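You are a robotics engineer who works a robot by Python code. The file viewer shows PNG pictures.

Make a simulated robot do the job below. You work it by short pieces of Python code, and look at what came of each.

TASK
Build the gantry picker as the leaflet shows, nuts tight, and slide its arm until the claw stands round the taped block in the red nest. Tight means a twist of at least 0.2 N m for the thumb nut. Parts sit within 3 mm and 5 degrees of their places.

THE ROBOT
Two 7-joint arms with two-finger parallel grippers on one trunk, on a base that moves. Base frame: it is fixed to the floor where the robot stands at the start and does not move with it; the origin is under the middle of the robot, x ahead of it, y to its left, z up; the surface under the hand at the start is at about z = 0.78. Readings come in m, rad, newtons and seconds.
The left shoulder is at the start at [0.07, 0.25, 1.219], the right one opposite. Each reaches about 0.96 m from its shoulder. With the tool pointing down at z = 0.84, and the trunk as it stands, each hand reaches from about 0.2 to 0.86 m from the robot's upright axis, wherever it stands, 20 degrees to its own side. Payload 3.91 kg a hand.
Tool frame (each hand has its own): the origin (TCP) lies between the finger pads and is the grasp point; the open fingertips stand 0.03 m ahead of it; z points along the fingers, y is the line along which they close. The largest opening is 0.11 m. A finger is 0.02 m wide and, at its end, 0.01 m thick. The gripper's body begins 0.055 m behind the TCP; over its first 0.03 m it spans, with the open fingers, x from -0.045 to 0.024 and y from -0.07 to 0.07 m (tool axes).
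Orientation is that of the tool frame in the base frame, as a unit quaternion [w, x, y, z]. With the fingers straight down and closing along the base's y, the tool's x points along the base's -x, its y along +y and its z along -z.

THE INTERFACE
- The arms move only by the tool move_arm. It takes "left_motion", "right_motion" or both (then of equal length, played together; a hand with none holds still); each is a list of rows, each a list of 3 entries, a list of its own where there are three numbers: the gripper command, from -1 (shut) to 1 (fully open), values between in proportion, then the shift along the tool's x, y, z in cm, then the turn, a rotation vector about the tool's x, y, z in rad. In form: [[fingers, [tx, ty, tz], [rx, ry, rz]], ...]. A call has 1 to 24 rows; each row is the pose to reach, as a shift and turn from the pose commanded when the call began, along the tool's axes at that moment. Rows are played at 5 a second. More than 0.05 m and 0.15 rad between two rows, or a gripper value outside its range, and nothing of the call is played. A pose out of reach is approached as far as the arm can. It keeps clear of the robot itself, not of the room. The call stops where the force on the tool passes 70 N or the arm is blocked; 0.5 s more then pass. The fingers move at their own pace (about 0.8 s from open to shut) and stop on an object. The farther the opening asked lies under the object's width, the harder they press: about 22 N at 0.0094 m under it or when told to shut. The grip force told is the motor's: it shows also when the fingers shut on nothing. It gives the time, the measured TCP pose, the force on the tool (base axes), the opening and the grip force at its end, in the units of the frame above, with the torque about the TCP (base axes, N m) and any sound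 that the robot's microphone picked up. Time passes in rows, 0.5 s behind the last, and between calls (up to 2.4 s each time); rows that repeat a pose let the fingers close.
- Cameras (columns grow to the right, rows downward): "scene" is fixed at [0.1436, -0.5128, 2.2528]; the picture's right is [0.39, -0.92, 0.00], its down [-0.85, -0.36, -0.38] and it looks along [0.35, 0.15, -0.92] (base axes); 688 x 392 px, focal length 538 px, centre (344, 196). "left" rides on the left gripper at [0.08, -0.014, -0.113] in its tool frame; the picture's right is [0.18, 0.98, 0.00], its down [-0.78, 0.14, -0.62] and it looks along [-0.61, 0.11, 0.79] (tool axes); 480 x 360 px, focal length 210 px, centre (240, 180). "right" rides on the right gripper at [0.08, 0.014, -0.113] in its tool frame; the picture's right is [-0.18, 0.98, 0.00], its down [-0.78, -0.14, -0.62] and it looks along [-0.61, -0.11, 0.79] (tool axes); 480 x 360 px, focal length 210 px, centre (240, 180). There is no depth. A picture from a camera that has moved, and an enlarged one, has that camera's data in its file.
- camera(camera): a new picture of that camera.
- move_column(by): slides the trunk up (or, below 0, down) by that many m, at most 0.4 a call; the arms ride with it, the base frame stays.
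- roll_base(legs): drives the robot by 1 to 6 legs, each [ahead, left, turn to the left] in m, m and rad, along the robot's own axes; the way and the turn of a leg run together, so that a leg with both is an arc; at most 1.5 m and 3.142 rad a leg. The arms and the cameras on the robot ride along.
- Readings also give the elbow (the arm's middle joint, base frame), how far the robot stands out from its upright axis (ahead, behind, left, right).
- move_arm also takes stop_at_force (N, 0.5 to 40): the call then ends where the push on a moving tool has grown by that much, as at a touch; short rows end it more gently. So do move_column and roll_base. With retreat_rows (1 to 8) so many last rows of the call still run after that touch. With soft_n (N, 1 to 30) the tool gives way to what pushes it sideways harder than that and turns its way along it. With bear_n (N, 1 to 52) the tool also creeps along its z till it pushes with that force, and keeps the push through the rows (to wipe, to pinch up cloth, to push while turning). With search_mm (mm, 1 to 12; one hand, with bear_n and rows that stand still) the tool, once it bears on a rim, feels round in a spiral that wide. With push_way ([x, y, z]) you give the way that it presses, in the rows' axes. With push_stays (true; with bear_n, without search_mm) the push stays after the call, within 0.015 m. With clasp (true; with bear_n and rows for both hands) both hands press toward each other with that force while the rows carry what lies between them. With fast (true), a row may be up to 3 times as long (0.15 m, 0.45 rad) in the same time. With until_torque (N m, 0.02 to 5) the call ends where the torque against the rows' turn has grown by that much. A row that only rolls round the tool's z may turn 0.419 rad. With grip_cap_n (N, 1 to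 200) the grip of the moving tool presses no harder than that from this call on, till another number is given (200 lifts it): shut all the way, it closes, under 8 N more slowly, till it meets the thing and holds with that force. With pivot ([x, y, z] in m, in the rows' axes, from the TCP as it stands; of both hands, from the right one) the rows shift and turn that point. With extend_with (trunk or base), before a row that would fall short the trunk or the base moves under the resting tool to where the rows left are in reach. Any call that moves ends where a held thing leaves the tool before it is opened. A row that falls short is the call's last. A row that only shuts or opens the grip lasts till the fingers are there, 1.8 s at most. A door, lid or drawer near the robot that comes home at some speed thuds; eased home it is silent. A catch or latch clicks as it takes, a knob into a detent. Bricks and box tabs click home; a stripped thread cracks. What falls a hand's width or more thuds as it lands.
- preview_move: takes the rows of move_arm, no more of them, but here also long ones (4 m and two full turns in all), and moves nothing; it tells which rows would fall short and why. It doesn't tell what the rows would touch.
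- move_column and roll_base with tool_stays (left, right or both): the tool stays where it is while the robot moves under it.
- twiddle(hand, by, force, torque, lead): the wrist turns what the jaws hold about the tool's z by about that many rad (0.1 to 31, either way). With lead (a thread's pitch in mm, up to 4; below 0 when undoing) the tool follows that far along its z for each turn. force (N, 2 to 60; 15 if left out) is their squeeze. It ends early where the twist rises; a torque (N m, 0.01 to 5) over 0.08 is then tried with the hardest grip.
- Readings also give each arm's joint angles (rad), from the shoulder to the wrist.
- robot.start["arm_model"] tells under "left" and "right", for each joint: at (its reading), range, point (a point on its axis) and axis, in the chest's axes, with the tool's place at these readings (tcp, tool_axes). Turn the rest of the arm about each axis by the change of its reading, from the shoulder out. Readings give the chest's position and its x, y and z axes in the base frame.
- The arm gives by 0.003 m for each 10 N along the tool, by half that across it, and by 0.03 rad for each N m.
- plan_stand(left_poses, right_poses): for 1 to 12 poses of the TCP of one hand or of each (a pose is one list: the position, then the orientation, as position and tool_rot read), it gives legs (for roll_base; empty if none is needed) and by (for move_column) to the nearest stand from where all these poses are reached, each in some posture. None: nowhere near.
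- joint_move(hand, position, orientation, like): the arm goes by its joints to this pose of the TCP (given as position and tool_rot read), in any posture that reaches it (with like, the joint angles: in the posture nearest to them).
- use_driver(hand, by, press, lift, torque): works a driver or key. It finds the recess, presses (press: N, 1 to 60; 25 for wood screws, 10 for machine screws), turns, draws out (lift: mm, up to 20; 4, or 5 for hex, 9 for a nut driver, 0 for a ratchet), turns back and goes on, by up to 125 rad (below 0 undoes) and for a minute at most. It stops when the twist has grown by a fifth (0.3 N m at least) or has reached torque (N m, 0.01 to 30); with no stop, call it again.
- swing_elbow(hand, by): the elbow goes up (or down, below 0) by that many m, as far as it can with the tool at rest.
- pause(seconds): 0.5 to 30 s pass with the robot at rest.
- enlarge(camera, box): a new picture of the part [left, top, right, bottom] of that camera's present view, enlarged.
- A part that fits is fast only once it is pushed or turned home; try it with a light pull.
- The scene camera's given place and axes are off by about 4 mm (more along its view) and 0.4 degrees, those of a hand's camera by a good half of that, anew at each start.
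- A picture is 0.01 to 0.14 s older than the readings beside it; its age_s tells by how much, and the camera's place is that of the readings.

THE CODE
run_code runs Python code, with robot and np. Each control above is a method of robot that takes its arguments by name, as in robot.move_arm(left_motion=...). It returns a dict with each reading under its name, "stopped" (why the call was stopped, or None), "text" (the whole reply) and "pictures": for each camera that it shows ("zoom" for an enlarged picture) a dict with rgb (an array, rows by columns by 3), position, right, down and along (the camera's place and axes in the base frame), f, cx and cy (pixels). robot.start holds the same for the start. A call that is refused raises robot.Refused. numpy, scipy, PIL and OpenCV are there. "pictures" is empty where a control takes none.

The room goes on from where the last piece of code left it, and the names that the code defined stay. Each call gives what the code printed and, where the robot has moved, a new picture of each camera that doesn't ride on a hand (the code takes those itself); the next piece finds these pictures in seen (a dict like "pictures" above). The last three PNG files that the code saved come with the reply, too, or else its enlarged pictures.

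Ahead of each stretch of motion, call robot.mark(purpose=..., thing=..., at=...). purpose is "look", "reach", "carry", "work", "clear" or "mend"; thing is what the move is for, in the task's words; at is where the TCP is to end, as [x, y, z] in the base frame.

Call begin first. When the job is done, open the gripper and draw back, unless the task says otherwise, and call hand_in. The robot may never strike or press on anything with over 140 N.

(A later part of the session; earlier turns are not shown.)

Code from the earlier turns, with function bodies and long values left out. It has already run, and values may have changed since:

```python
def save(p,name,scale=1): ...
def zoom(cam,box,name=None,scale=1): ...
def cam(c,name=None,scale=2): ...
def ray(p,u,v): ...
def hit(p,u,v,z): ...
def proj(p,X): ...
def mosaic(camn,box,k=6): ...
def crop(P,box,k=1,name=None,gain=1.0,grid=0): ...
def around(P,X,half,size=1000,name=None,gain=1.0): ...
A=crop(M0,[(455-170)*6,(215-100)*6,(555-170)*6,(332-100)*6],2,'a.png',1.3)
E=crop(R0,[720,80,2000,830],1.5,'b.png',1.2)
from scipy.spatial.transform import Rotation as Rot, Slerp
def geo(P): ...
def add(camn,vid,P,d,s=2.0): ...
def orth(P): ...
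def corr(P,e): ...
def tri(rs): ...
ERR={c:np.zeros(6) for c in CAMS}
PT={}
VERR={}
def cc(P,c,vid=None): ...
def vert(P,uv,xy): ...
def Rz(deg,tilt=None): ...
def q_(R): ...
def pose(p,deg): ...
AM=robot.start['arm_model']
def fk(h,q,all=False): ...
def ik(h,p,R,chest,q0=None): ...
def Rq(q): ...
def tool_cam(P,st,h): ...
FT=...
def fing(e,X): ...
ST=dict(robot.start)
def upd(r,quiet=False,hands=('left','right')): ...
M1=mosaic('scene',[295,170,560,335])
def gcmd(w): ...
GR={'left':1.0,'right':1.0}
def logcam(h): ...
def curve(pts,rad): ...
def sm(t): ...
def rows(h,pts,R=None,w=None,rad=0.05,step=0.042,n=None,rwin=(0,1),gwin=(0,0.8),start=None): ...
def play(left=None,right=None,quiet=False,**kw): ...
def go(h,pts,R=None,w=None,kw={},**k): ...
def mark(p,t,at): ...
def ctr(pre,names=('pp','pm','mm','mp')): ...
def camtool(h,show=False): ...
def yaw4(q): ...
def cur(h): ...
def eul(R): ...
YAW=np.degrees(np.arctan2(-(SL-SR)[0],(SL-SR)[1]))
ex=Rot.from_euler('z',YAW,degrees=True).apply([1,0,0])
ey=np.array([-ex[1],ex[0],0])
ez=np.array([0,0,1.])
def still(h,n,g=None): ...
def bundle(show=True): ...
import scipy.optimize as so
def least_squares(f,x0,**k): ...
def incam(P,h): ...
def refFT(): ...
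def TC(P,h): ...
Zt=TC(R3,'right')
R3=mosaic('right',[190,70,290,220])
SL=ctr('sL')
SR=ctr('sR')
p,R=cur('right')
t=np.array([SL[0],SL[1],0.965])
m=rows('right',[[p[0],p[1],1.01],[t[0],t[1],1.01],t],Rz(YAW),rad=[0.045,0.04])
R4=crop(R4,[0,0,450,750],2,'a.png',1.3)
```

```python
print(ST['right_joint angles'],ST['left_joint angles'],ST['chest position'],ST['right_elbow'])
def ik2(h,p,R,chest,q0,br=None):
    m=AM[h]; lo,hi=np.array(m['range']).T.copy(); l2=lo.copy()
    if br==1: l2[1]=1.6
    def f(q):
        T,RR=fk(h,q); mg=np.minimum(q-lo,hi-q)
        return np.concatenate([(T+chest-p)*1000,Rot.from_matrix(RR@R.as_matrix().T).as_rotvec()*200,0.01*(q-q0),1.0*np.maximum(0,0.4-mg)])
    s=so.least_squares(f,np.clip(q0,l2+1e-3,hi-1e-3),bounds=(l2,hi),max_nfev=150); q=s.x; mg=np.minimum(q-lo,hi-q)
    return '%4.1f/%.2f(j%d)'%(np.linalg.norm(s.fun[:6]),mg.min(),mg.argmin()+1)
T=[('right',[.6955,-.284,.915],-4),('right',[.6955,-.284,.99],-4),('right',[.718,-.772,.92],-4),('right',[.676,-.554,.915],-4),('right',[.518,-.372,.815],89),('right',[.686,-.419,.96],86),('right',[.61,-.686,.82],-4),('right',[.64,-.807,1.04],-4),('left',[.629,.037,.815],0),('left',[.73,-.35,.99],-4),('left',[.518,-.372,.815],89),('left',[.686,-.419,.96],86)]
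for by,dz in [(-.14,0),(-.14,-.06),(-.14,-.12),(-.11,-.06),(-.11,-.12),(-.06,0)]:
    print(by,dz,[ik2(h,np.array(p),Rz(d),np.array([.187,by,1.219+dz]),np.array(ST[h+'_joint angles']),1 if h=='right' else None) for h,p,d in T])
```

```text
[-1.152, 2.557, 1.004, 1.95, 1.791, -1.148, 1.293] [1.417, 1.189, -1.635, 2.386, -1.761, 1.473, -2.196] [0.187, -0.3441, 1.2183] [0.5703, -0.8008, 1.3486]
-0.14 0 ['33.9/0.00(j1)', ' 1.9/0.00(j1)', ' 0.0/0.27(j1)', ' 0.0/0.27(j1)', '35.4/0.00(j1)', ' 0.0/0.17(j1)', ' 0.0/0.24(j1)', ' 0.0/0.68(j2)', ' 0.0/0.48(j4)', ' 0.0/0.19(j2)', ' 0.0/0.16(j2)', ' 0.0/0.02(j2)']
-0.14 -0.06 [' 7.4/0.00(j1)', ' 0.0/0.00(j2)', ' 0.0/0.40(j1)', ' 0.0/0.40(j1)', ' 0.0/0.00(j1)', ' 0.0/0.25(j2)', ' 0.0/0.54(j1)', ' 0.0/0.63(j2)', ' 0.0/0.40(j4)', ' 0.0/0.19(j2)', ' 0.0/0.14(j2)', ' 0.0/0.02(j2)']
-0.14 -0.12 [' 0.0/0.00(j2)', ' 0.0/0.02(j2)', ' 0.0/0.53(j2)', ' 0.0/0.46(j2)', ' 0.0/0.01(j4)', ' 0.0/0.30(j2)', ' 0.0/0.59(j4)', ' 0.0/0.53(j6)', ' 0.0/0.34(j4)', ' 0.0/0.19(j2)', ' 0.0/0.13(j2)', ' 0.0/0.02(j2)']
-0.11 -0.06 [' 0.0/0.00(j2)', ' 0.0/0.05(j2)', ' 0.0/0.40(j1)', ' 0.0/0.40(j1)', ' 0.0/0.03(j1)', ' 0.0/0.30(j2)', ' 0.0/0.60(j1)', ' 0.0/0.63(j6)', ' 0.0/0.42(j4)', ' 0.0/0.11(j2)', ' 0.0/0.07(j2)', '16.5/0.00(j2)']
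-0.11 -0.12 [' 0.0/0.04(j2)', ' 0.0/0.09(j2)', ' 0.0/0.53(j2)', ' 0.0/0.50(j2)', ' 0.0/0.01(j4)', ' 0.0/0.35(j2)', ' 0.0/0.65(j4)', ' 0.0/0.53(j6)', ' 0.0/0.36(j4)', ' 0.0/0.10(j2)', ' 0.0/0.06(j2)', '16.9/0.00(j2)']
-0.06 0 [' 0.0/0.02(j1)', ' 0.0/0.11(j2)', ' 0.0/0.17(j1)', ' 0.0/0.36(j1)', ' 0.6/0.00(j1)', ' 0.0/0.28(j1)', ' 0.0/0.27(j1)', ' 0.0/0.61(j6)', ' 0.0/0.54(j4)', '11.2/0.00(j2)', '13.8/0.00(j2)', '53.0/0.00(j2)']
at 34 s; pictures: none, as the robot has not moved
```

```python
chest=np.array(ST['chest position']); q0=np.array(ST['right_joint angles']); T0,_=fk('right',q0); chest=cur('right')[0]-T0; print(chest)
def ik3(h,p,R,like,w):
    lo,hi=np.array(AM[h]['range']).T
    f=lambda q:np.concatenate([(fk(h,q)[0]+chest-p)*1000,Rot.from_matrix(fk(h,q)[1]@R.as_matrix().T).as_rotvec()*200,np.array(w)*(q-like)])
    s=so.least_squares(f,like,bounds=(lo,hi)); return s.x
def show(qa,qb):
    for s in np.linspace(0,1,7):
        T,RR,pts=fk('right',qa+(qb-qa)*s,True); print('  ',(T+chest).round(3),'post foot',(T+chest+RR[:,2]*.13).round(3),eul(Rot.from_matrix(RR)).round(0),'elbow',(pts[3]+chest).round(2))
ps=np.array([0.535,-0.68,1.04]); pe=np.array([SL[0],SL[1],1.0])
qs=ik3('right',ps,Rz(YAW),np.array([0.2,1.5,-0.2,2.35,1.55,-1.55,0.9]),[.1,1,.1,.1,.1,.1,.1]); print(qs)
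qe=ik3('right',pe,Rz(YAW),np.array([1.5,0.3,-1.57,1.7,1.5,-1.56,1.5]),[.1]*7); print(qe)
print('direct'); show(q0,qe)
print('leg1'); show(q0,qs); print('leg2'); show(qs,qe)
```

```text
[ 0.1895 -0.3473  1.214 ]
[ 0.9747  1.3961 -0.8837  2.4712  1.5904 -1.7084  1.1141]
[ 1.5061  0.1929 -1.564   1.698   1.5104 -1.5718  1.5767]
direct
   [ 0.711 -0.489  1.01 ] post foot [ 0.712 -0.489  0.88 ] [ 0. -0. -4.] elbow [ 0.57 -0.8   1.35]
   [ 0.736 -0.751  1.079] post foot [ 0.752 -0.768  0.951] [ -2. -10. -36.] elbow [ 0.42 -0.92  1.38]
   [ 0.67  -0.887  1.042] post foot [ 0.685 -0.885  0.912] [  6.  -3. -61.] elbow [ 0.3  -0.99  1.29]
   [ 0.663 -0.835  0.937] post foot [ 0.673 -0.794  0.814] [ 12.  15. -65.] elbow [ 0.29 -0.99  1.14]
   [ 0.716 -0.642  0.9  ] post foot [ 0.708 -0.575  0.789] [ 17.  27. -49.] elbow [ 0.4  -0.92  1.04]
   [ 0.73  -0.424  0.949] post foot [ 0.706 -0.372  0.833] [ 17.  21. -25.] elbow [ 0.56 -0.8   1.06]
   [ 0.696 -0.284  1.   ] post foot [ 0.696 -0.284  0.87 ] [ 0.  0. -4.] elbow [ 0.65 -0.65  1.19]
leg1
   [ 0.711 -0.489  1.01 ] post foot [ 0.712 -0.489  0.88 ] [ 0. -0. -4.] elbow [ 0.57 -0.8   1.35]
   [ 0.708 -0.648  1.07 ] post foot [ 0.719 -0.674  0.943] [-10.  -8. -14.] elbow [ 0.48 -0.87  1.41]
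   [ 0.656 -0.76   1.104] post foot [ 0.664 -0.796  0.979] [-13. -10. -24.] elbow [ 0.37 -0.92  1.42]
   [ 0.594 -0.809  1.097] post foot [ 0.597 -0.838  0.97 ] [-11.  -7. -30.] elbow [ 0.29 -0.96  1.37]
   [ 0.554 -0.797  1.067] post foot [ 0.553 -0.812  0.938] [ -6.  -3. -29.] elbow [ 0.25 -0.99  1.3 ]
   [ 0.539 -0.745  1.043] post foot [ 0.538 -0.747  0.913] [ -1.   1. -20.] elbow [ 0.27 -1.    1.22]
   [ 0.535 -0.68   1.04 ] post foot [ 0.535 -0.68   0.91 ] [ 0. -0. -4.] elbow [ 0.33 -0.99  1.18]
leg2
   [ 0.535 -0.68   1.04 ] post foot [ 0.535 -0.68   0.91 ] [ 0. -0. -4.] elbow [ 0.33 -0.99  1.18]
   [ 0.585 -0.63   1.028] post foot [ 0.582 -0.617  0.898] [ 6.  2. -5.] elbow [ 0.4  -0.96  1.15]
   [ 0.627 -0.569  1.019] post foot [ 0.621 -0.549  0.89 ] [ 9.  4. -5.] elbow [ 0.47 -0.92  1.13]
   [ 0.66  -0.5    1.012] post foot [ 0.65  -0.478  0.885] [ 9.  5. -5.] elbow [ 0.54 -0.87  1.13]
   [ 0.681 -0.427  1.008] post foot [ 0.671 -0.409  0.88 ] [ 8.  5. -4.] elbow [ 0.59 -0.8   1.14]
   [ 0.692 -0.354  1.004] post foot [ 0.685 -0.344  0.875] [ 4.  4. -4.] elbow [ 0.63 -0.73  1.16]
   [ 0.696 -0.284  1.   ] post foot [ 0.696 -0.284  0.87 ] [ 0.  0. -4.] elbow [ 0.65 -0.65  1.19]
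at 34 s; pictures: none, as the robot has not moved
```

```python
def ok(left=None,right=None):
    a={k+'_motion':m for k,m in(('left',left),('right',right)) if m}
    t=robot.preview_move(**a)['text']
    if not t.startswith('every row is in reach'): raise RuntimeError(t)
ps=np.array([0.515,-0.755,1.12])
m=rows('right',[ps],Rz(YAW)); ok(right=m)
mark('mend','post',ps); play(right=m); q0=np.array(ST['right_joint angles']); print(q0,ST['right_elbow'],ST['chest position'])
chest=cur('right')[0]-fk('right',q0)[0]
qe=ik3('right',pe,Rz(YAW),np.array([1.5,0.3,-1.57,1.7,1.5,-1.56,1.5]),[.1]*7)
show(q0,qe)
```

```text
t 37.3 stopped: None
  right [0.5133, -0.755, 1.117] [ 0.22  0.24 -4.13] F [-0.4, -0.6, 0.5] T [0.0, -0.01, -0.01] w 0.0197 g 22.1
   ["right joints allow a turn about the tool's z of: [2.094, -3.84]"]
[-0.431  1.466  0.799  2.403  1.787 -1.883  0.88 ] [0.2543, -0.9933, 1.191] [0.1856, -0.3457, 1.2208]
   [ 0.514 -0.754  1.118] post foot [ 0.514 -0.754  0.988] [ 0. -0. -4.] elbow [ 0.26 -0.99  1.19]
   [ 0.547 -0.747  1.068] post foot [ 0.547 -0.712  0.943] [ 15.   5. -16.] elbow [ 0.26 -0.98  1.1 ]
   [ 0.599 -0.686  1.024] post foot [ 0.594 -0.624  0.91 ] [ 26.  12. -19.] elbow [ 0.32 -0.94  1.03]
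   [ 0.651 -0.579  1.006] post foot [ 0.634 -0.505  0.901] [ 31.  18. -15.] elbow [ 0.41 -0.89  0.99]
   [ 0.68  -0.451  1.01 ] post foot [ 0.651 -0.385  0.902] [28. 19. -8.] elbow [ 0.52 -0.82  1.01]
   [ 0.683 -0.342  1.011] post foot [ 0.657 -0.302  0.89 ] [17. 14. -5.] elbow [ 0.61 -0.74  1.08]
   [ 0.696 -0.284  1.   ] post foot [ 0.696 -0.284  0.87 ] [ 0.  0. -4.] elbow [ 0.65 -0.65  1.19]
at 37 s; pictures: scene
```

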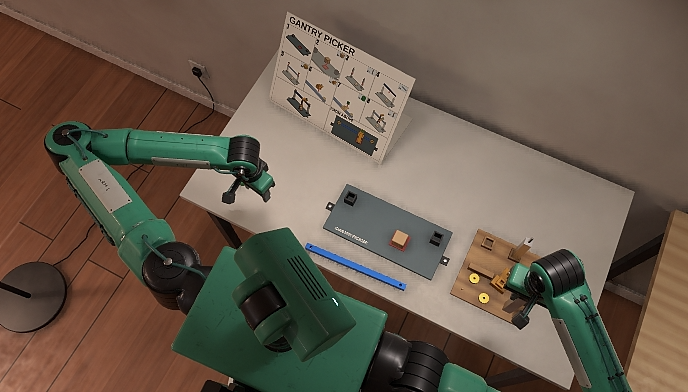

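```python
t=np.array([SL[0],SL[1],0.965])
for via in ([[t[0]-.005,t[1]-.01,1.015]],[[0.53,-0.68,1.06],[t[0]-.005,t[1]-.01,1.015]],[[0.52,-0.72,1.04],[t[0]-.005,t[1]-.01,1.01]]):
    m=rows('right',via+[t],Rz(YAW),rad=0.05); print(len(m),robot.preview_move(right_motion=m)['text'])
pm=np.array([0.58,-0.60,1.08]); qm=ik3('right',pm,Rz(YAW),np.array([1.2,1.0,-1.2,2.3,1.55,-1.6,1.2]),[.1]*7); print(qm); show(q0,qm)
```

```text
18 right hand would fall short: row 11, 12, 13, 14, 15, 16, 17, 18 (row 11: joint 1, 2 at its end (1 is at the shoulder); short by 0.039 m and 0.0 rad; another posture of the arm reaches the last pose; with extend_with the robot looks for a place from which the rows are in reach)
18 right hand would fall short: row 11, 12, 13, 14, 15, 16, 17, 18 (row 11: joint 1, 2 at its end (1 is at the shoulder); short by 0.038 m and 0.0 rad; another posture of the arm reaches the last pose; with extend_with the robot looks for a place from which the rows are in reach)
18 right hand would fall short: row 11, 12, 13, 14, 15, 16, 17, 18 (row 11: joint 1, 2 at its end (1 is at the shoulder); short by 0.032 m and 0.0 rad; another posture of the arm reaches the last pose; with extend_with the robot looks for a place from which the rows are in reach)
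[ 1.3482  1.0787 -1.1454  2.3679  1.6653 -1.8042  1.3503]
   [ 0.514 -0.754  1.118] post foot [ 0.514 -0.754  0.988] [ 0. -0. -4.] elbow [ 0.26 -0.99  1.19]
   [ 0.521 -0.741  1.1  ] post foot [ 0.52  -0.732  0.97 ] [ 4.  1. -8.] elbow [ 0.27 -0.99  1.16]
   [ 0.532 -0.718  1.086] post foot [ 0.532 -0.7    0.957] [ 8.  2. -9.] elbow [ 0.29 -0.98  1.13]
   [ 0.547 -0.686  1.078] post foot [ 0.545 -0.664  0.949] [ 9.  2. -9.] elbow [ 0.33 -0.98  1.12]
   [ 0.56  -0.651  1.075] post foot [ 0.557 -0.63   0.947] [ 9.  3. -7.] elbow [ 0.37 -0.97  1.12]
   [ 0.571 -0.62   1.076] post foot [ 0.569 -0.607  0.947] [ 6.  2. -5.] elbow [ 0.42 -0.95  1.14]
   [ 0.58 -0.6   1.08] post foot [ 0.58 -0.6   0.95] [ 0. -0. -4.] elbow [ 0.46 -0.94  1.18]
at 37 s; pictures: scene
```

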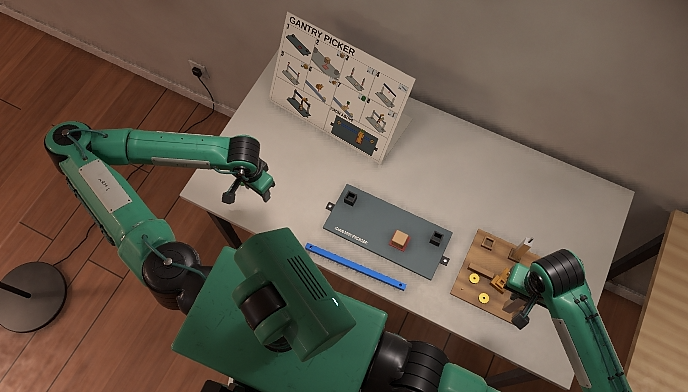

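```python
mark('carry','post',t)
r=robot.joint_move(hand='right',position=pm.tolist(),orientation=[float(a) for a in q_(Rz(YAW))],like=qm.tolist()); upd(r,hands=['right']); logcam('right'); print(ST['right_joint angles'])
m=rows('right',[[t[0]-.003,t[1]-.006,1.01],t],Rz(YAW),rad=0.04); ok(right=m)
play(right=m); print(cur('right')[0],eul(cur('right')[1]),t,ST['right_joint angles'])
R4=mosaic('right',[205,65,280,190]); R4=crop(R4,[0,0,450,650],2,'a.png',1.3)
print(proj(cc(R4,'right'),[PT['sL'+n] for n in('pp','pm','mm','mp')]))
```

```text
t 42.0 stopped: None
  right [0.5795, -0.5995, 1.0793] [-0.12  0.22 -4.36] F [-1.2, -0.8, -1.1] T [-0.03, 0.01, -0.01] w 0.0197 g 21.9
[1.311, 1.066, -1.1, 2.37, 1.658, -1.829, 1.363]
t 45.3 stopped: None
  right [0.6952, -0.2858, 0.9645] [ 0.12 -0.23 -3.9 ] F [0.5, -0.6, 0.1] T [0.0, -0.03, 0.01] w 0.0197 g 21.8
   ["right joints allow a turn about the tool's z of: [1.571, -4.538]"]
[ 0.6944 -0.2855  0.9648] [ 0.09 -0.17 -3.93] [ 0.6955 -0.2843  0.965 ] [1.365, 0.199, -1.497, 1.702, 1.368, -1.625, 1.559]
[[587.1129 571.8323]
 [315.8065 618.9192]
 [255.4124 339.2994]
 [546.9503 281.8188]]
at 45 s; pictures: scene, a.png
```

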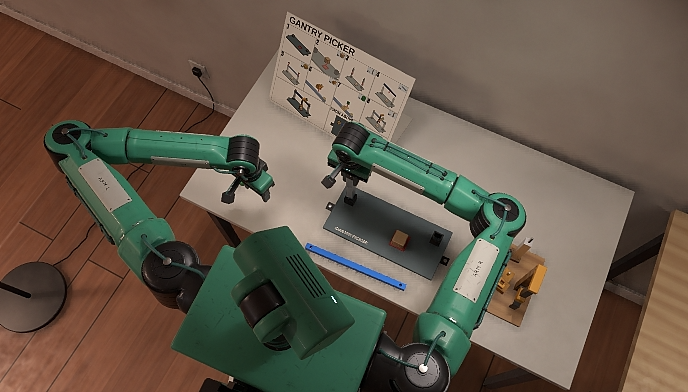

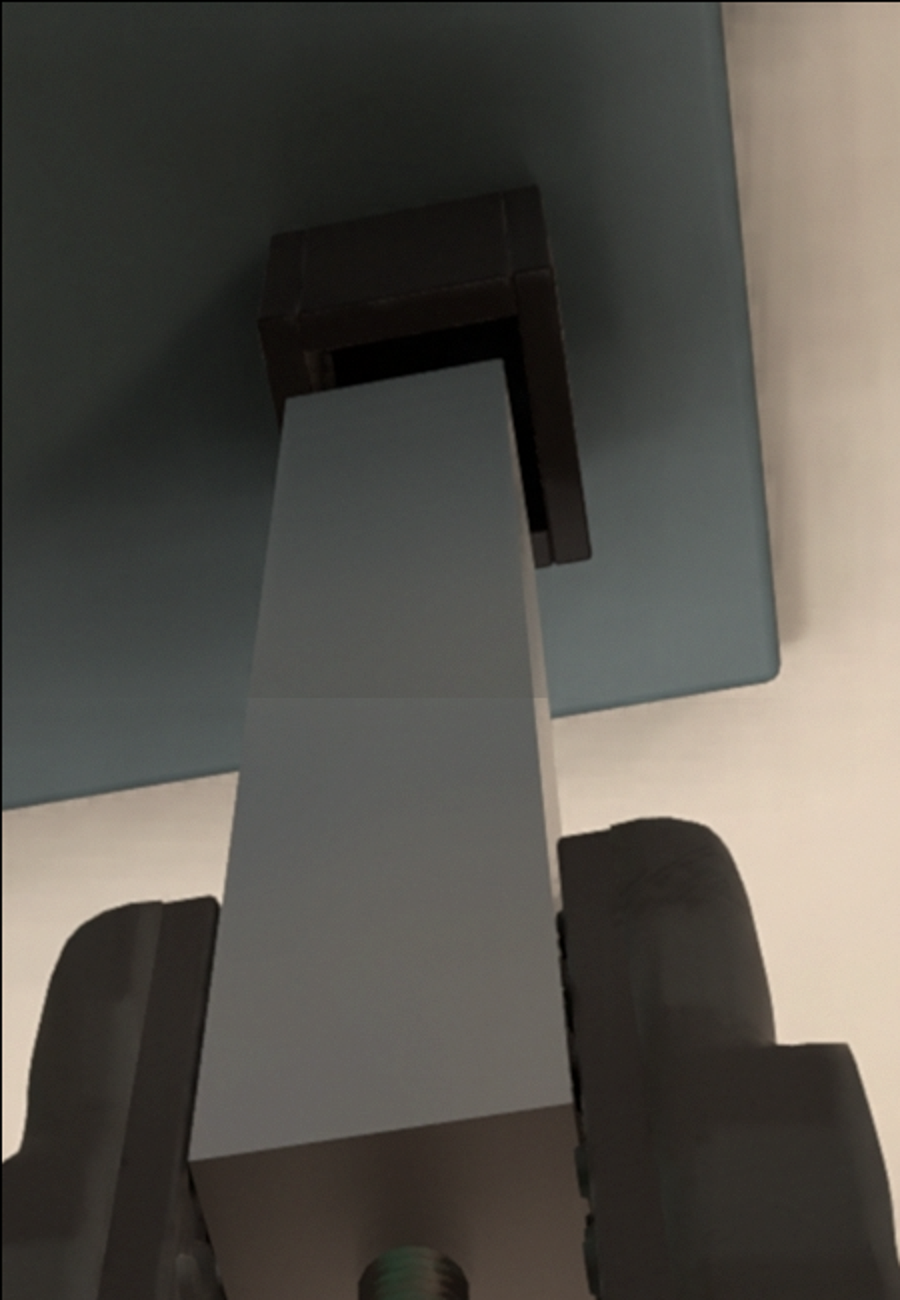

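```python
def postfit(P,bot,top,smm,smp,zs=.8245):
    Zc=cc(P,'right'); p,R=cur('right')
    def atw(uv,w):
        f=lambda z:np.linalg.norm(hit(Zc,*uv[0],z)-hit(Zc,*uv[1],z))-w
        return so.brentq(f,0.7,p[2]+.05)
    zt=atw(top,.020); print('z top',zt,'z bottom by width',atw(bot,.020),'socket z by width',atw([smm,smp],.0283))
    tp=[hit(Zc,*u,zt) for u in top]; bt=[hit(Zc,*u,zt-.130) for u in bot]; s=[hit(Zc,*u,zs) for u in(smm,smp)]
    yw=lambda e:np.degrees(np.arctan2(*(e[1]-e[0])[[1,0]]))-90
    Tp=np.mean(tp,0)+ex*.01; Bt=np.mean(bt,0)+ex*.01; Sv=np.mean(s,0)+ex*.01415
    print('top',Tp,'bot',Bt,'sock',Sv,'yaws',yw(tp),yw(bt),yw(s),'d',Sv-Bt)
    return Tp,Bt,Sv,yw(tp),yw(s)
Tp,Bt,Sv,y1,y2=postfit(R4,[(286,399),(503,359)],[(190,1161),(573,1102)],(258,322),(551,266))
print(hit(cc(R4,'right'),592,557,.8245)-.01415*(ex+ey))
```

```text
z top 0.9674465413208648 z bottom by width 0.8415024961926041 socket z by width 0.8252831555657325
top [ 0.6935 -0.2852  0.9674] bot [ 0.6938 -0.2852  0.8374] sock [ 0.6942 -0.2837  0.8245] yaws -4.031042615294837 -4.131757968533904 -3.9599014614763206 d [ 0.0004  0.0015 -0.0129]
[ 0.6941 -0.2835  0.8245]
at 45 s; pictures: none, as the robot has not moved
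```

```python
p,R=cur('right'); t=p+[0.0001,0.0016,-0.009]
mark('carry','post',[t[0],t[1],0.922]); go('right',[t],n=3)
print(cur('right')[0],eul(cur('right')[1]))
R4=mosaic('right',[205,65,280,190]); R4=crop(R4,[0,0,450,650],2,None,1.3); crop(R4,[200,150,700,650],2,'a.png',1.8);
```

```text
t 46.2 stopped: None
  right [0.6964, -0.2837, 0.9561] [ 0.01 -0.23 -3.9 ] F [-0.2, -0.2, -1.2] T [-0.01, -0.01, 0.0] w 0.0197 g 22.3
   ["right joints allow a turn about the tool's z of: [1.571, -4.538]"]
[ 0.6947 -0.2839  0.957 ] [ 0.09 -0.21 -3.9 ]
at 46 s; pictures: scene, a.png
```

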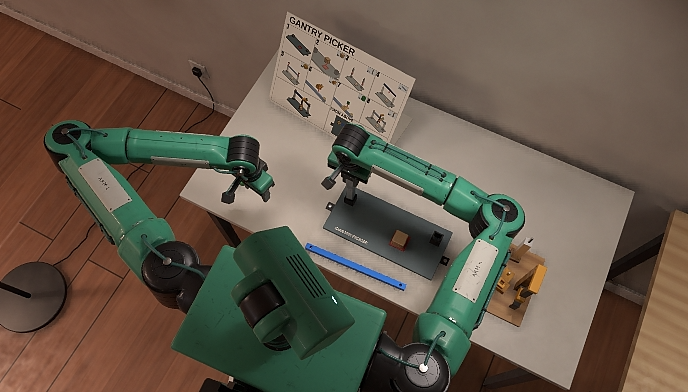

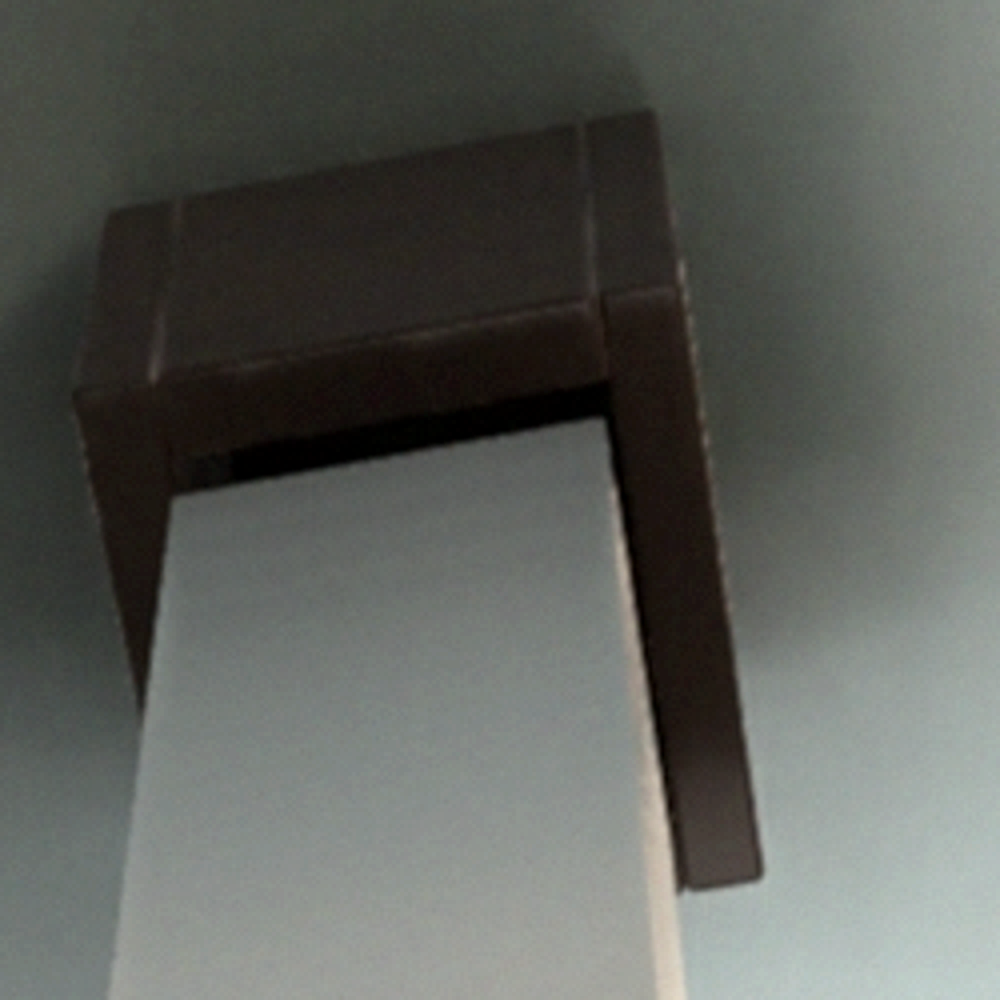

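```python
p,R=cur('right'); t=p+[-0.0003,0,0]
go('right',[[t[0],t[1],p[2]-.002],[t[0],t[1],0.919]],rad=0.001,step=0.004,kw=dict(stop_at_force=6)); print(cur('right')[0],eul(cur('right')[1]))
Z=zoom('right',[205,65,285,125]); crop(Z,[80,40,380,340],3,'a.png',2);
```

```text
t 49.5 stopped: stopped in row 13 (right hand): the force on the tool changed by as much as was asked; the commanded pose now lies on the row's line, as far along as the tool got
  right [0.6945, -0.2832, 0.9203] [ 0.24 -0.34 -4.01] F [2.0, 0.6, 0.8] T [0.05, -0.12, -0.01] w 0.0197 g 22.0
   ["right joints allow a turn about the tool's z of: [1.571, -4.538]", "stopped in row 13 (right hand): the force on the tool changed by as much as was asked; the commanded pose now lies on the row's line, as far along as the tool got"]
[ 0.6957 -0.2836  0.9213] [ 0.24 -0.4  -3.9 ]
at 49 s; pictures: scene, a.png
```

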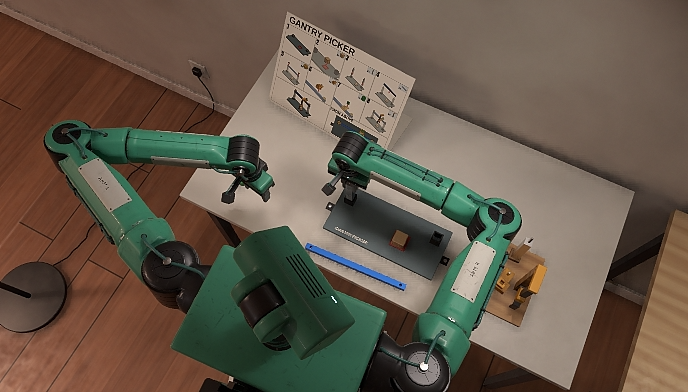

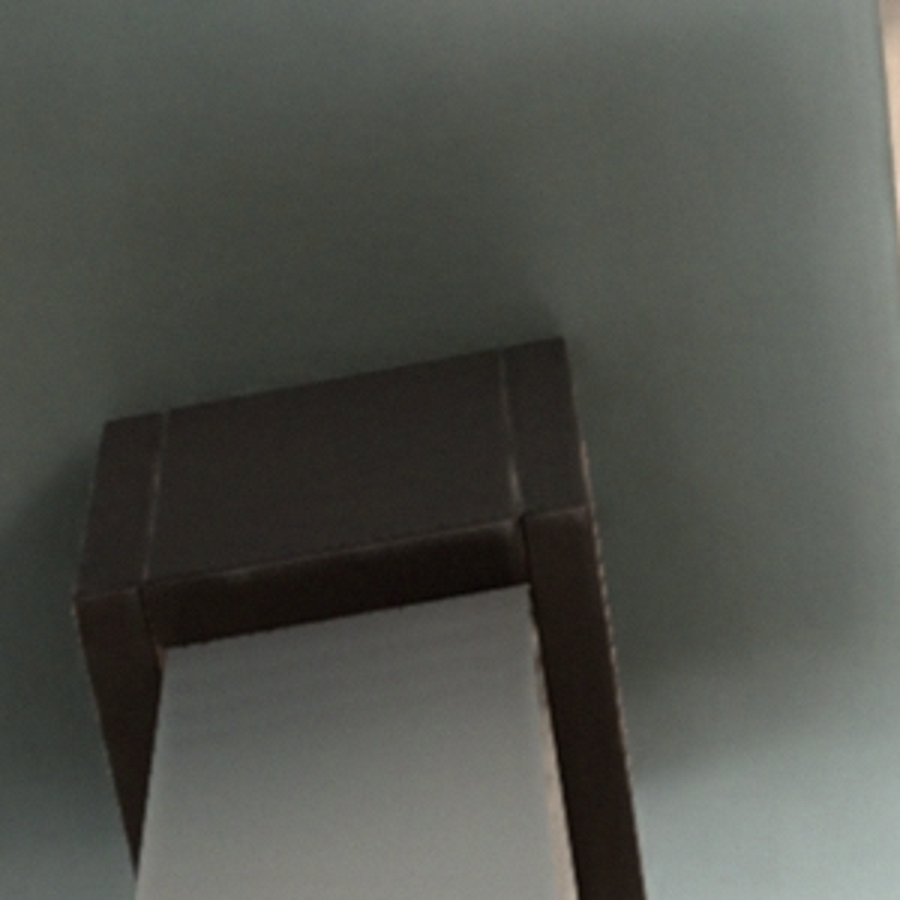

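```python
p,R=cur('right'); mark('work','post',p)
play(right=still('right',7),bear_n=20); print(cur('right')[0])
d=(ST['right_force'][2]+3)*0.03
play(right=[[GR['right'],[0,0,-d*s],[0,0,0]] for s in (.4,.75,1,1,1)]); print(cur('right')[0])
```

```text
t 51.0 stopped: None
  right [0.6953, -0.2831, 0.9186] [ 0.24 -0.34 -3.9 ] F [0.6, -1.5, 17.6] T [-0.06, 0.02, -0.02] w 0.0197 g 21.8
   ["right joints allow a turn about the tool's z of: [1.745, -4.538]"]
[ 0.6949 -0.2832  0.9186]
t 52.1 stopped: None
  right [0.6952, -0.2828, 0.9187] [ 0.13 -0.34 -3.9 ] F [1.6, -0.4, 3.9] T [-0.03, -0.06, -0.03] w 0.0197 g 22.2
   ["right joints allow a turn about the tool's z of: [1.745, -4.538]"]
[ 0.6941 -0.2832  0.9181]
at 52 s; pictures: scene
```

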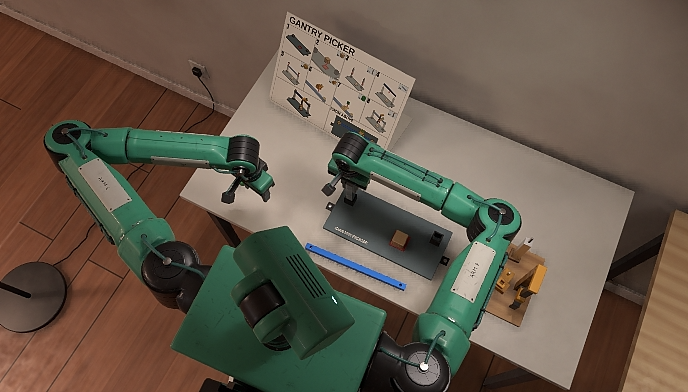

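```python
play(right=[[GR['right'],[0,0,-z],[0,0,0]] for z in (.18,.33,.33,.33)]); print(cur('right')[0])
R5=mosaic('right',[205,65,280,190]); R5=crop(R5,[0,0,450,650],2,'a.png',1.4)
```

```text
t 53.1 stopped: None
  right [0.6956, -0.2842, 0.9205] [ 0.01 -0.23 -4.01] F [1.2, -0.3, -1.1] T [-0.01, -0.07, 0.02] w 0.0197 g 21.9
   ["right joints allow a turn about the tool's z of: [1.571, -4.538]"]
[ 0.6956 -0.2839  0.9198]
at 53 s; pictures: scene, a.png
```

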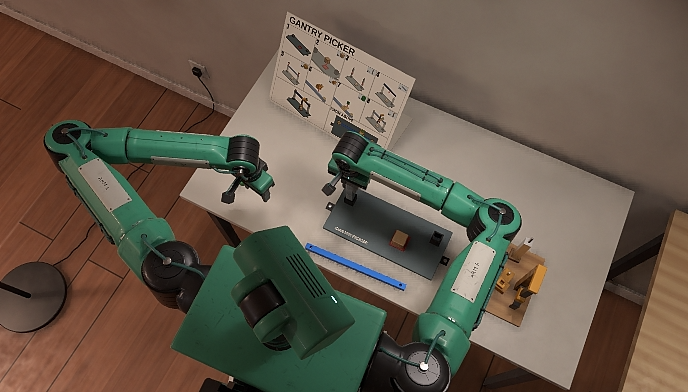

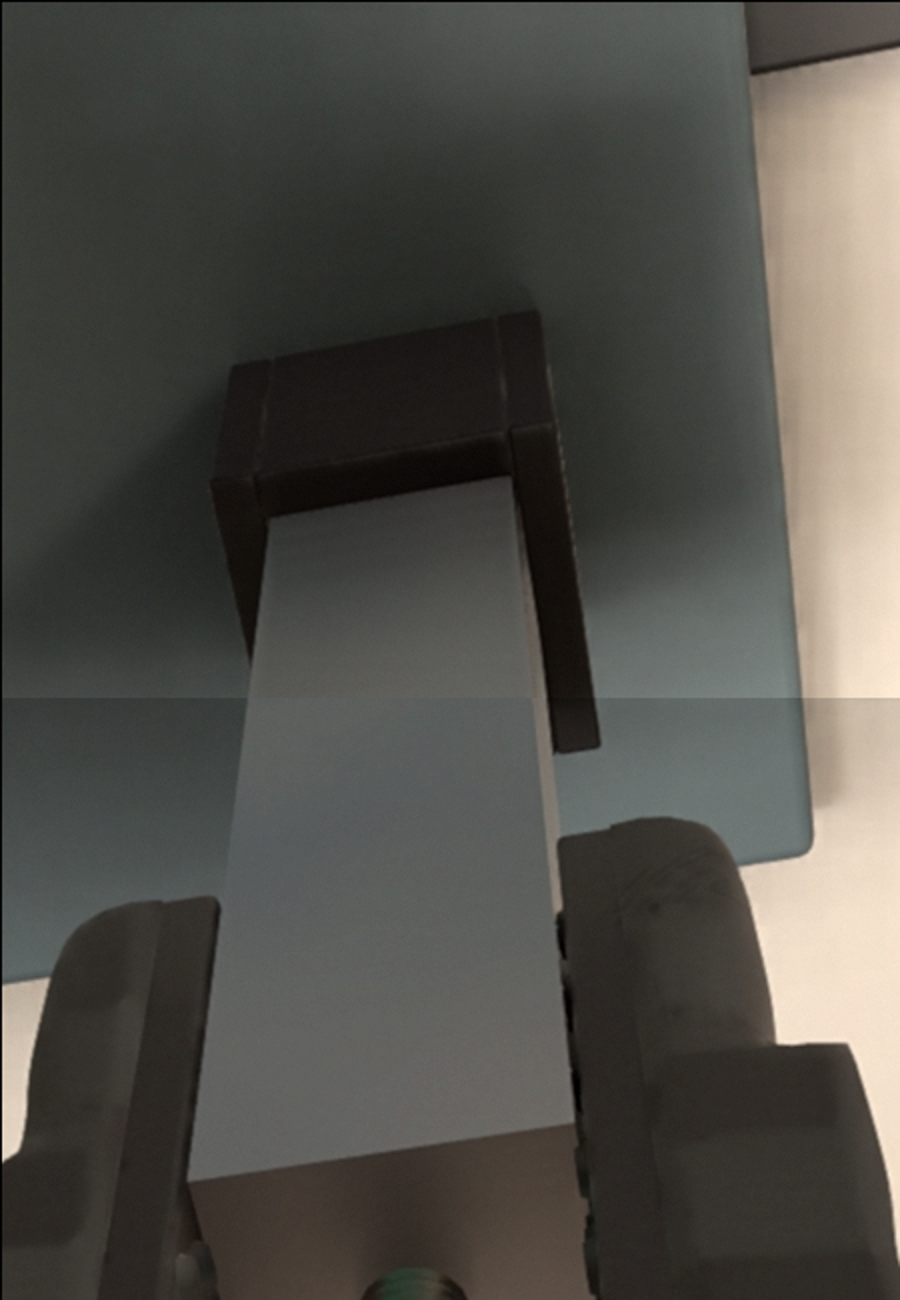

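```python
p,R=cur('right'); mark('carry','post',p-.002*ez)
g=GR['right']; play(right=[[g,[0,0,.15],[0,0,0]],[g,[0,0,.27],[0,0,0]],[g,[0,0,.27],[0,0,0]],[gcmd(.036),[0,0,.27],[0,0,0]]])
Ac=cc(A,'scene'); P2=np.mean([hit(Ac,*u,.9202) for u in[(859,267),(946,307),(914,386),(827,346)]],0); print(P2)
p,R=cur('right'); t=np.array([P2[0],P2[1],0.985])
m=rows('right',[[p[0],p[1],1.035],[t[0],t[1]+.003,1.025],t],Rz(YAW),0.04,rad=[0.045,0.03]); ok(right=m)
mark('reach','post',t); play(right=m); print(cur('right')[0],eul(cur('right')[1]),t,ST['right_joint angles'])
R2=mosaic('right',[190,70,290,180]); save(R2,'a.png')
```

```text
t 54.3 stopped: None
  right [0.6943, -0.2831, 0.9166] [-0.11 -0.23 -3.78] F [-0.2, 0.8, -0.8] T [-0.04, -0.01, 0.01] w 0.0355 g 0.1
   ["right joints allow a turn about the tool's z of: [1.745, -4.538]"]
[ 0.7181 -0.772   0.9202]
t 59.2 stopped: None
  right [0.7195, -0.7736, 0.9826] [ 0.35 -0.1  -4.01] F [0.1, -0.1, 0.2] T [0.03, 0.01, 0.02] w 0.0387 g 0.1
   ["right joints allow a turn about the tool's z of: [2.269, -3.665]"]
[ 0.7194 -0.7733  0.9826] [ 0.2  -0.01 -3.91] [ 0.7181 -0.772   0.985 ] [1.286, 1.234, -1.344, 1.843, 1.471, -1.55, 0.667]
at 59 s; pictures: scene, a.png
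```

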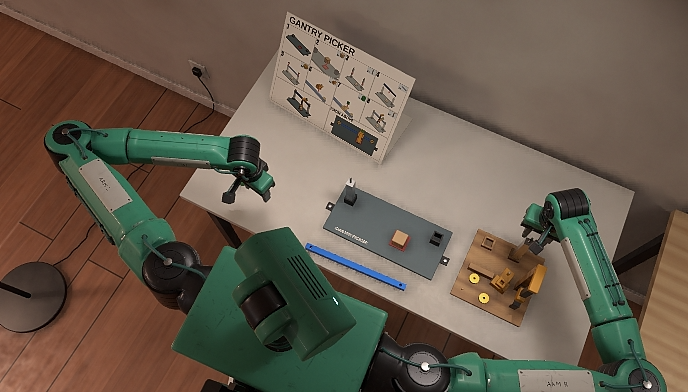

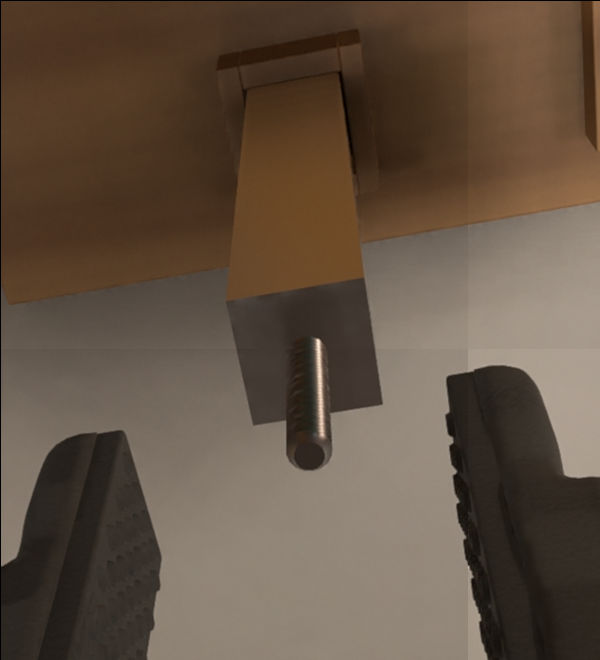

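```python
Zc=cc(R2,'right'); q=np.array([hit(Zc,*u,.9202) for u in[(382,404),(253,425),(226,302),(364,278)]]); print(q.mean(0),yaw4(q),np.linalg.norm(q-np.roll(q,1,0),axis=1))
t=q.mean(0); t[2]=0.920
mark('reach','post',t)
m=rows('right',[[t[0],t[1],0.95],t],Rz(YAW),0.03,rad=0.01,step=0.02,rwin=(0,.6),gwin=(0,1)); m+=[m[-1],[gcmd(0.024)]+m[-1][1:],[gcmd(0.004)]+m[-1][1:]]; ok(right=m)
play(right=m); print(cur('right')[0],eul(cur('right')[1]))
assert 0.018<ST['right_gripper_width']<0.0215 and np.abs(ST['right_force']).max()<6
p,R=cur('right'); t=np.array([SR[0]-.0005,SR[1]+.0003,0.963])
m=rows('right',[[p[0],p[1],1.0],[t[0],t[1],1.0],t],Rz(YAW),rad=[0.04,0.03]); ok(right=m)
mark('carry','post',t); play(right=m); print(cur('right')[0],eul(cur('right')[1]),t)
R4=mosaic('right',[205,65,280,190]); R4=crop(R4,[0,0,450,650],2,'a.png',1.5)
```

```text
[ 0.7181 -0.7715  0.9202] -4.2289948786658185 [0.0199 0.02   0.0199 0.0201]
t 61.8 stopped: None
  right [0.7182, -0.7713, 0.9193] [-0.23  0.11 -4.36] F [0.2, 0.4, -0.7] T [0.0, 0.0, 0.01] w 0.0194 g 22.4
   ["right joints allow a turn about the tool's z of: [2.269, -3.665]"]
[ 0.7177 -0.7715  0.9197] [ 0.03  0.03 -4.35]
t 64.5 stopped: None
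  right [0.6726, -0.5528, 0.9647] [ 0.1   0.35 -4.01] F [0.2, -0.1, -0.9] T [0.01, 0.02, 0.03] w 0.0194 g 22.1
   ["right joints allow a turn about the tool's z of: [1.745, -4.189]"]
[ 0.674  -0.5524  0.9647] [ 0.11  0.23 -3.93] [ 0.6756 -0.5532  0.963 ]
at 65 s; pictures: scene, a.png
```

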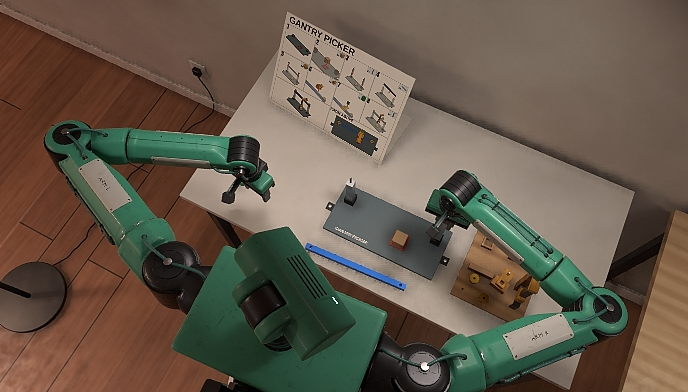

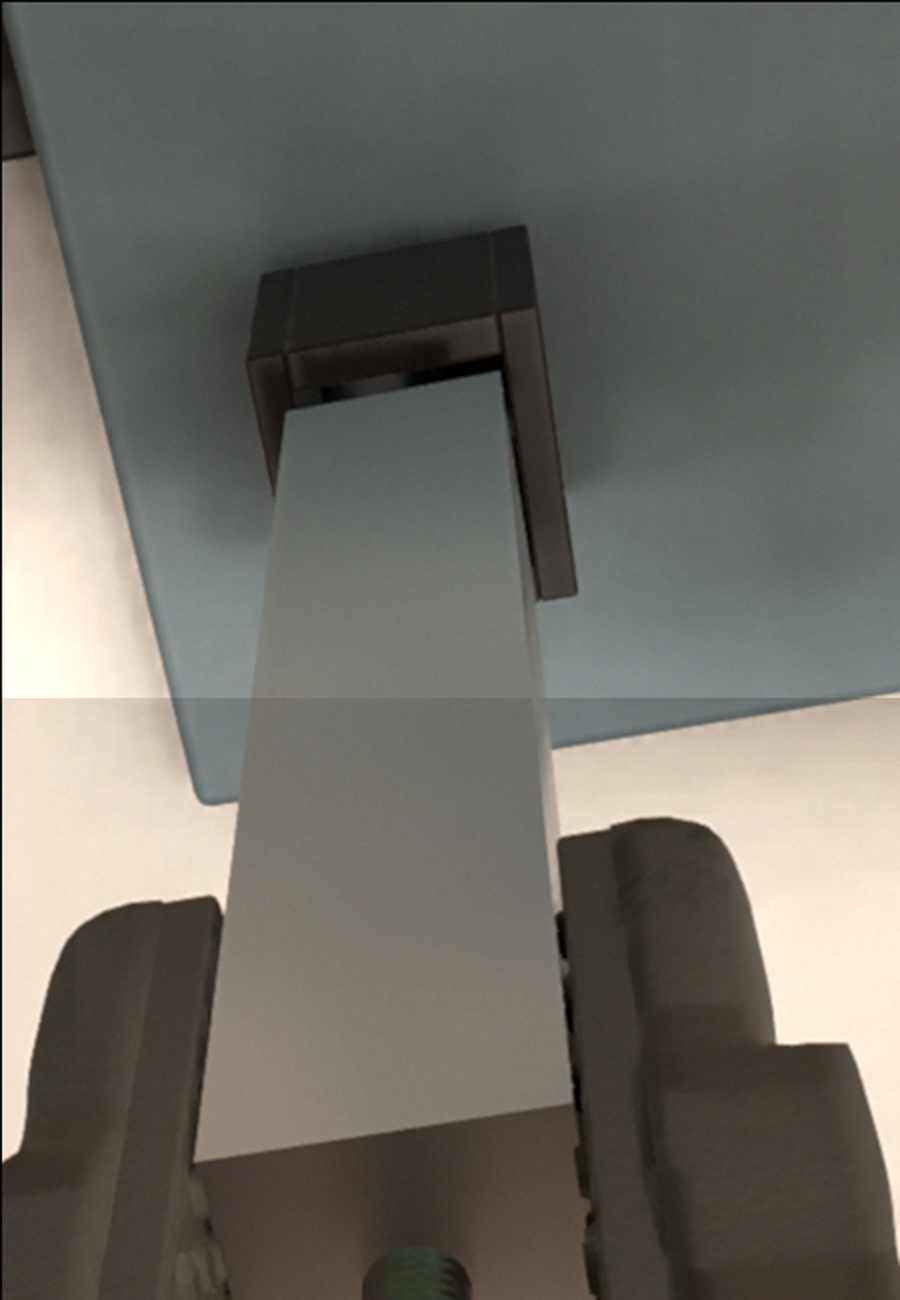

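```python
Tp,Bt,Sv,y1,y2=postfit(R4,[(285,411),(501,371)],[(195,1162),(574,1103)],(247,362),(538,306))
p,R=cur('right'); d=Sv-Bt; t=p+[d[0]-.0002,d[1],-0.009]
assert np.abs(d[:2]).max()<.005
mark('carry','post',[t[0],t[1],0.922]); go('right',[t],n=3)
print(cur('right')[0],eul(cur('right')[1]))
R4=mosaic('right',[205,65,280,190]); R4=crop(R4,[0,0,450,650],2,None,1.3); crop(R4,[200,150,700,650],2,'a.png',1.6);
```

```text
z top 0.966463291530804 z bottom by width 0.8412748550610918 socket z by width 0.826283767761991
top [ 0.6739 -0.5521  0.9665] bot [ 0.6738 -0.5525  0.8365] sock [ 0.6761 -0.5525  0.8245] yaws -3.9328253427958373 -4.0596445304233555 -3.8043885519751655 d [ 0.0023  0.     -0.012 ]
t 65.4 stopped: None
  right [0.6767, -0.5534, 0.9539] [ 0.1   0.35 -4.01] F [-0.5, 0.1, -1.0] T [0.0, 0.0, -0.05] w 0.0194 g 21.8
   ["right joints allow a turn about the tool's z of: [1.745, -4.189]"]
[ 0.6758 -0.5533  0.9538] [ 0.04  0.37 -3.9 ]
at 65 s; pictures: scene, a.png
```

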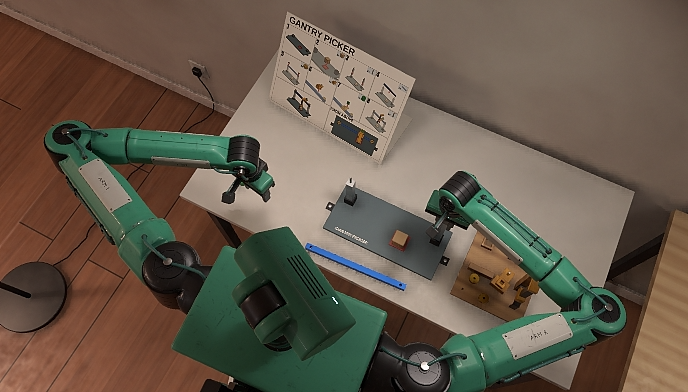

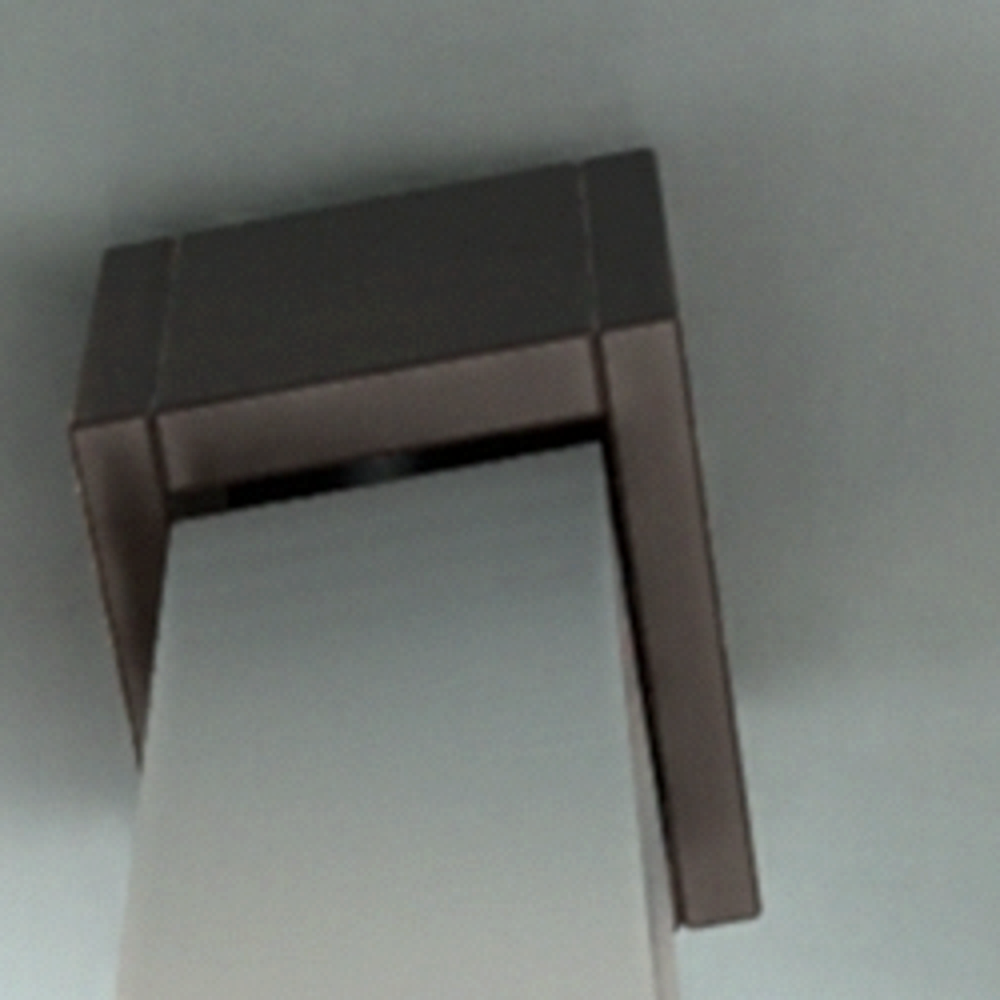

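```python
p,R=cur('right'); t=p+[-0.0003,0.0001,0]
go('right',[[t[0],t[1],p[2]-.0012],[t[0],t[1],0.9175]],rad=0.0006,step=0.004,kw=dict(stop_at_force=9)); print(cur('right')[0],eul(cur('right')[1]))
R5=mosaic('right',[205,65,280,190]); R5=crop(R5,[0,0,450,650],1,'a.png',1.4)
```

```text
t 68.8 stopped: stopped in row 13 (right hand): the force on the tool changed by as much as was asked; the commanded pose now lies on the row's line, as far along as the tool got
  right [0.6748, -0.5541, 0.9216] [ 0.    0.   -3.78] F [0.7, 0.4, 0.2] T [-0.01, 0.01, 0.02] w 0.0194 g 22.6
   ["right joints allow a turn about the tool's z of: [1.745, -4.189]", "stopped in row 13 (right hand): the force on the tool changed by as much as was asked; the commanded pose now lies on the row's line, as far along as the tool got"]
[ 0.6757 -0.5542  0.9222] [ 0.03  0.01 -3.94]
at 69 s; pictures: scene, a.png
```

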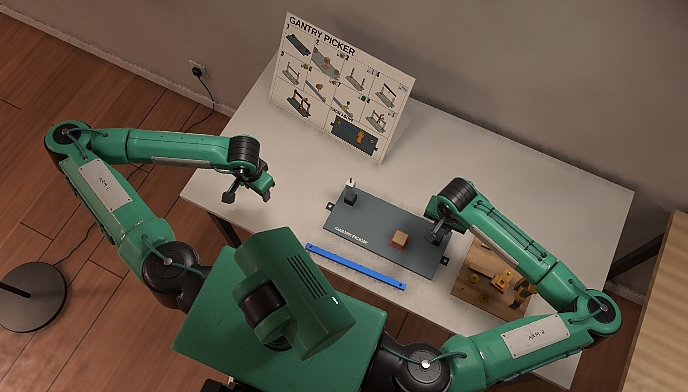

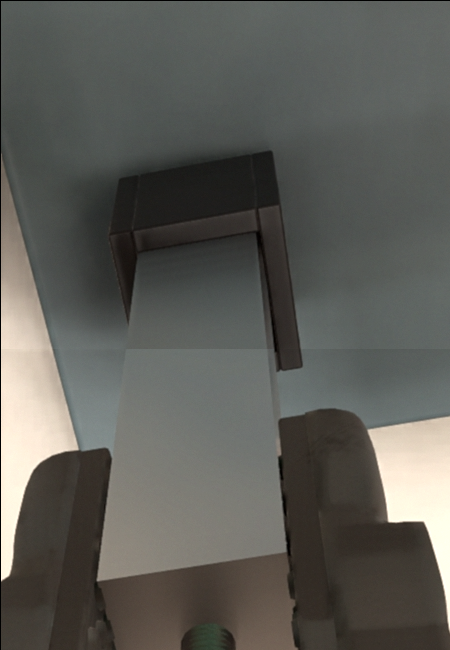

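```python
M1c=cc(M1,'scene'); Ec=cc(E,'right','r0'); bR=hit(Ec,435,342,PT['bhL'][2]); bL=PT['bhL']; BC=(bL+bR)/2; BY=np.degrees(np.arctan2(*(bL-bR)[[1,0]])); print(bL,bR,BC,BY,np.linalg.norm(bL-bR),np.linalg.norm(SL-SR))
p,R=cur('right'); tr=np.array([PT['nut1'][0]+.01,PT['nut1'][1],1.02]); tl=np.array([BC[0],BC[1],0.86])
g0=GR['right']; GR['right']=gcmd(.04)
mr=rows('right',[[p[0],p[1],1.02],tr],Rz(YAW),rad=0.03,n=18)
ml=rows('left',[[tl[0],tl[1]+.01,0.93],tl],Rz(BY),0.04,rad=0.05,n=18)
ok(ml,mr)
mark('clear','post',tr); play(right=[[gcmd(.04),[0,0,0],[0,0,0]]])
mark('reach','beam',tl); play(ml,mr); print(cur('left')[0],eul(cur('left')[1]),ST['left_joint angles'],ST['right_joint angles'])
L2=mosaic('left',[190,0,300,200]); save(L2,'a.png')
cam('right','b.png');
```

```text
[ 0.5195 -0.2367  0.8012] [ 0.5156 -0.5065  0.8012] [ 0.5176 -0.3716  0.8012] 89.18040481174211 0.26980813621195593 0.26985253195414544
t 69.4 stopped: None
  right [0.6761, -0.5536, 0.9212] [ 0.    0.   -3.78] F [0.7, 0.1, -0.5] T [-0.03, -0.02, 0.0] w 0.0394 g 0.1
   ["right joints allow a turn about the tool's z of: [1.745, -4.189]"]
t 74.2 stopped: None
  left [0.5188, -0.373, 0.8589] [ 0.08 -0.08 88.87] F [-0.3, -0.6, -0.7] T [-0.01, 0.03, 0.02] w 0.0394 g 0.1
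  right [0.6207, -0.6845, 1.0206] [ 0.    0.   -3.78] F [-0.2, 0.0, -0.5] T [0.0, 0.0, 0.01] w 0.0394 g 0.1
   ["left joints allow a turn about the tool's z of: [3.491, -2.967]", "right joints allow a turn about the tool's z of: [1.92, -4.014]"]
[ 0.5182 -0.3729  0.8588] [ 0.05 -0.22 88.9 ] [1.098, 0.262, -1.662, 2.105, -2.072, 1.627, 0.26] [1.332, 1.274, -1.325, 2.232, 1.524, -1.625, 1.016]
at 74 s; pictures: scene, a.png, b.png
```

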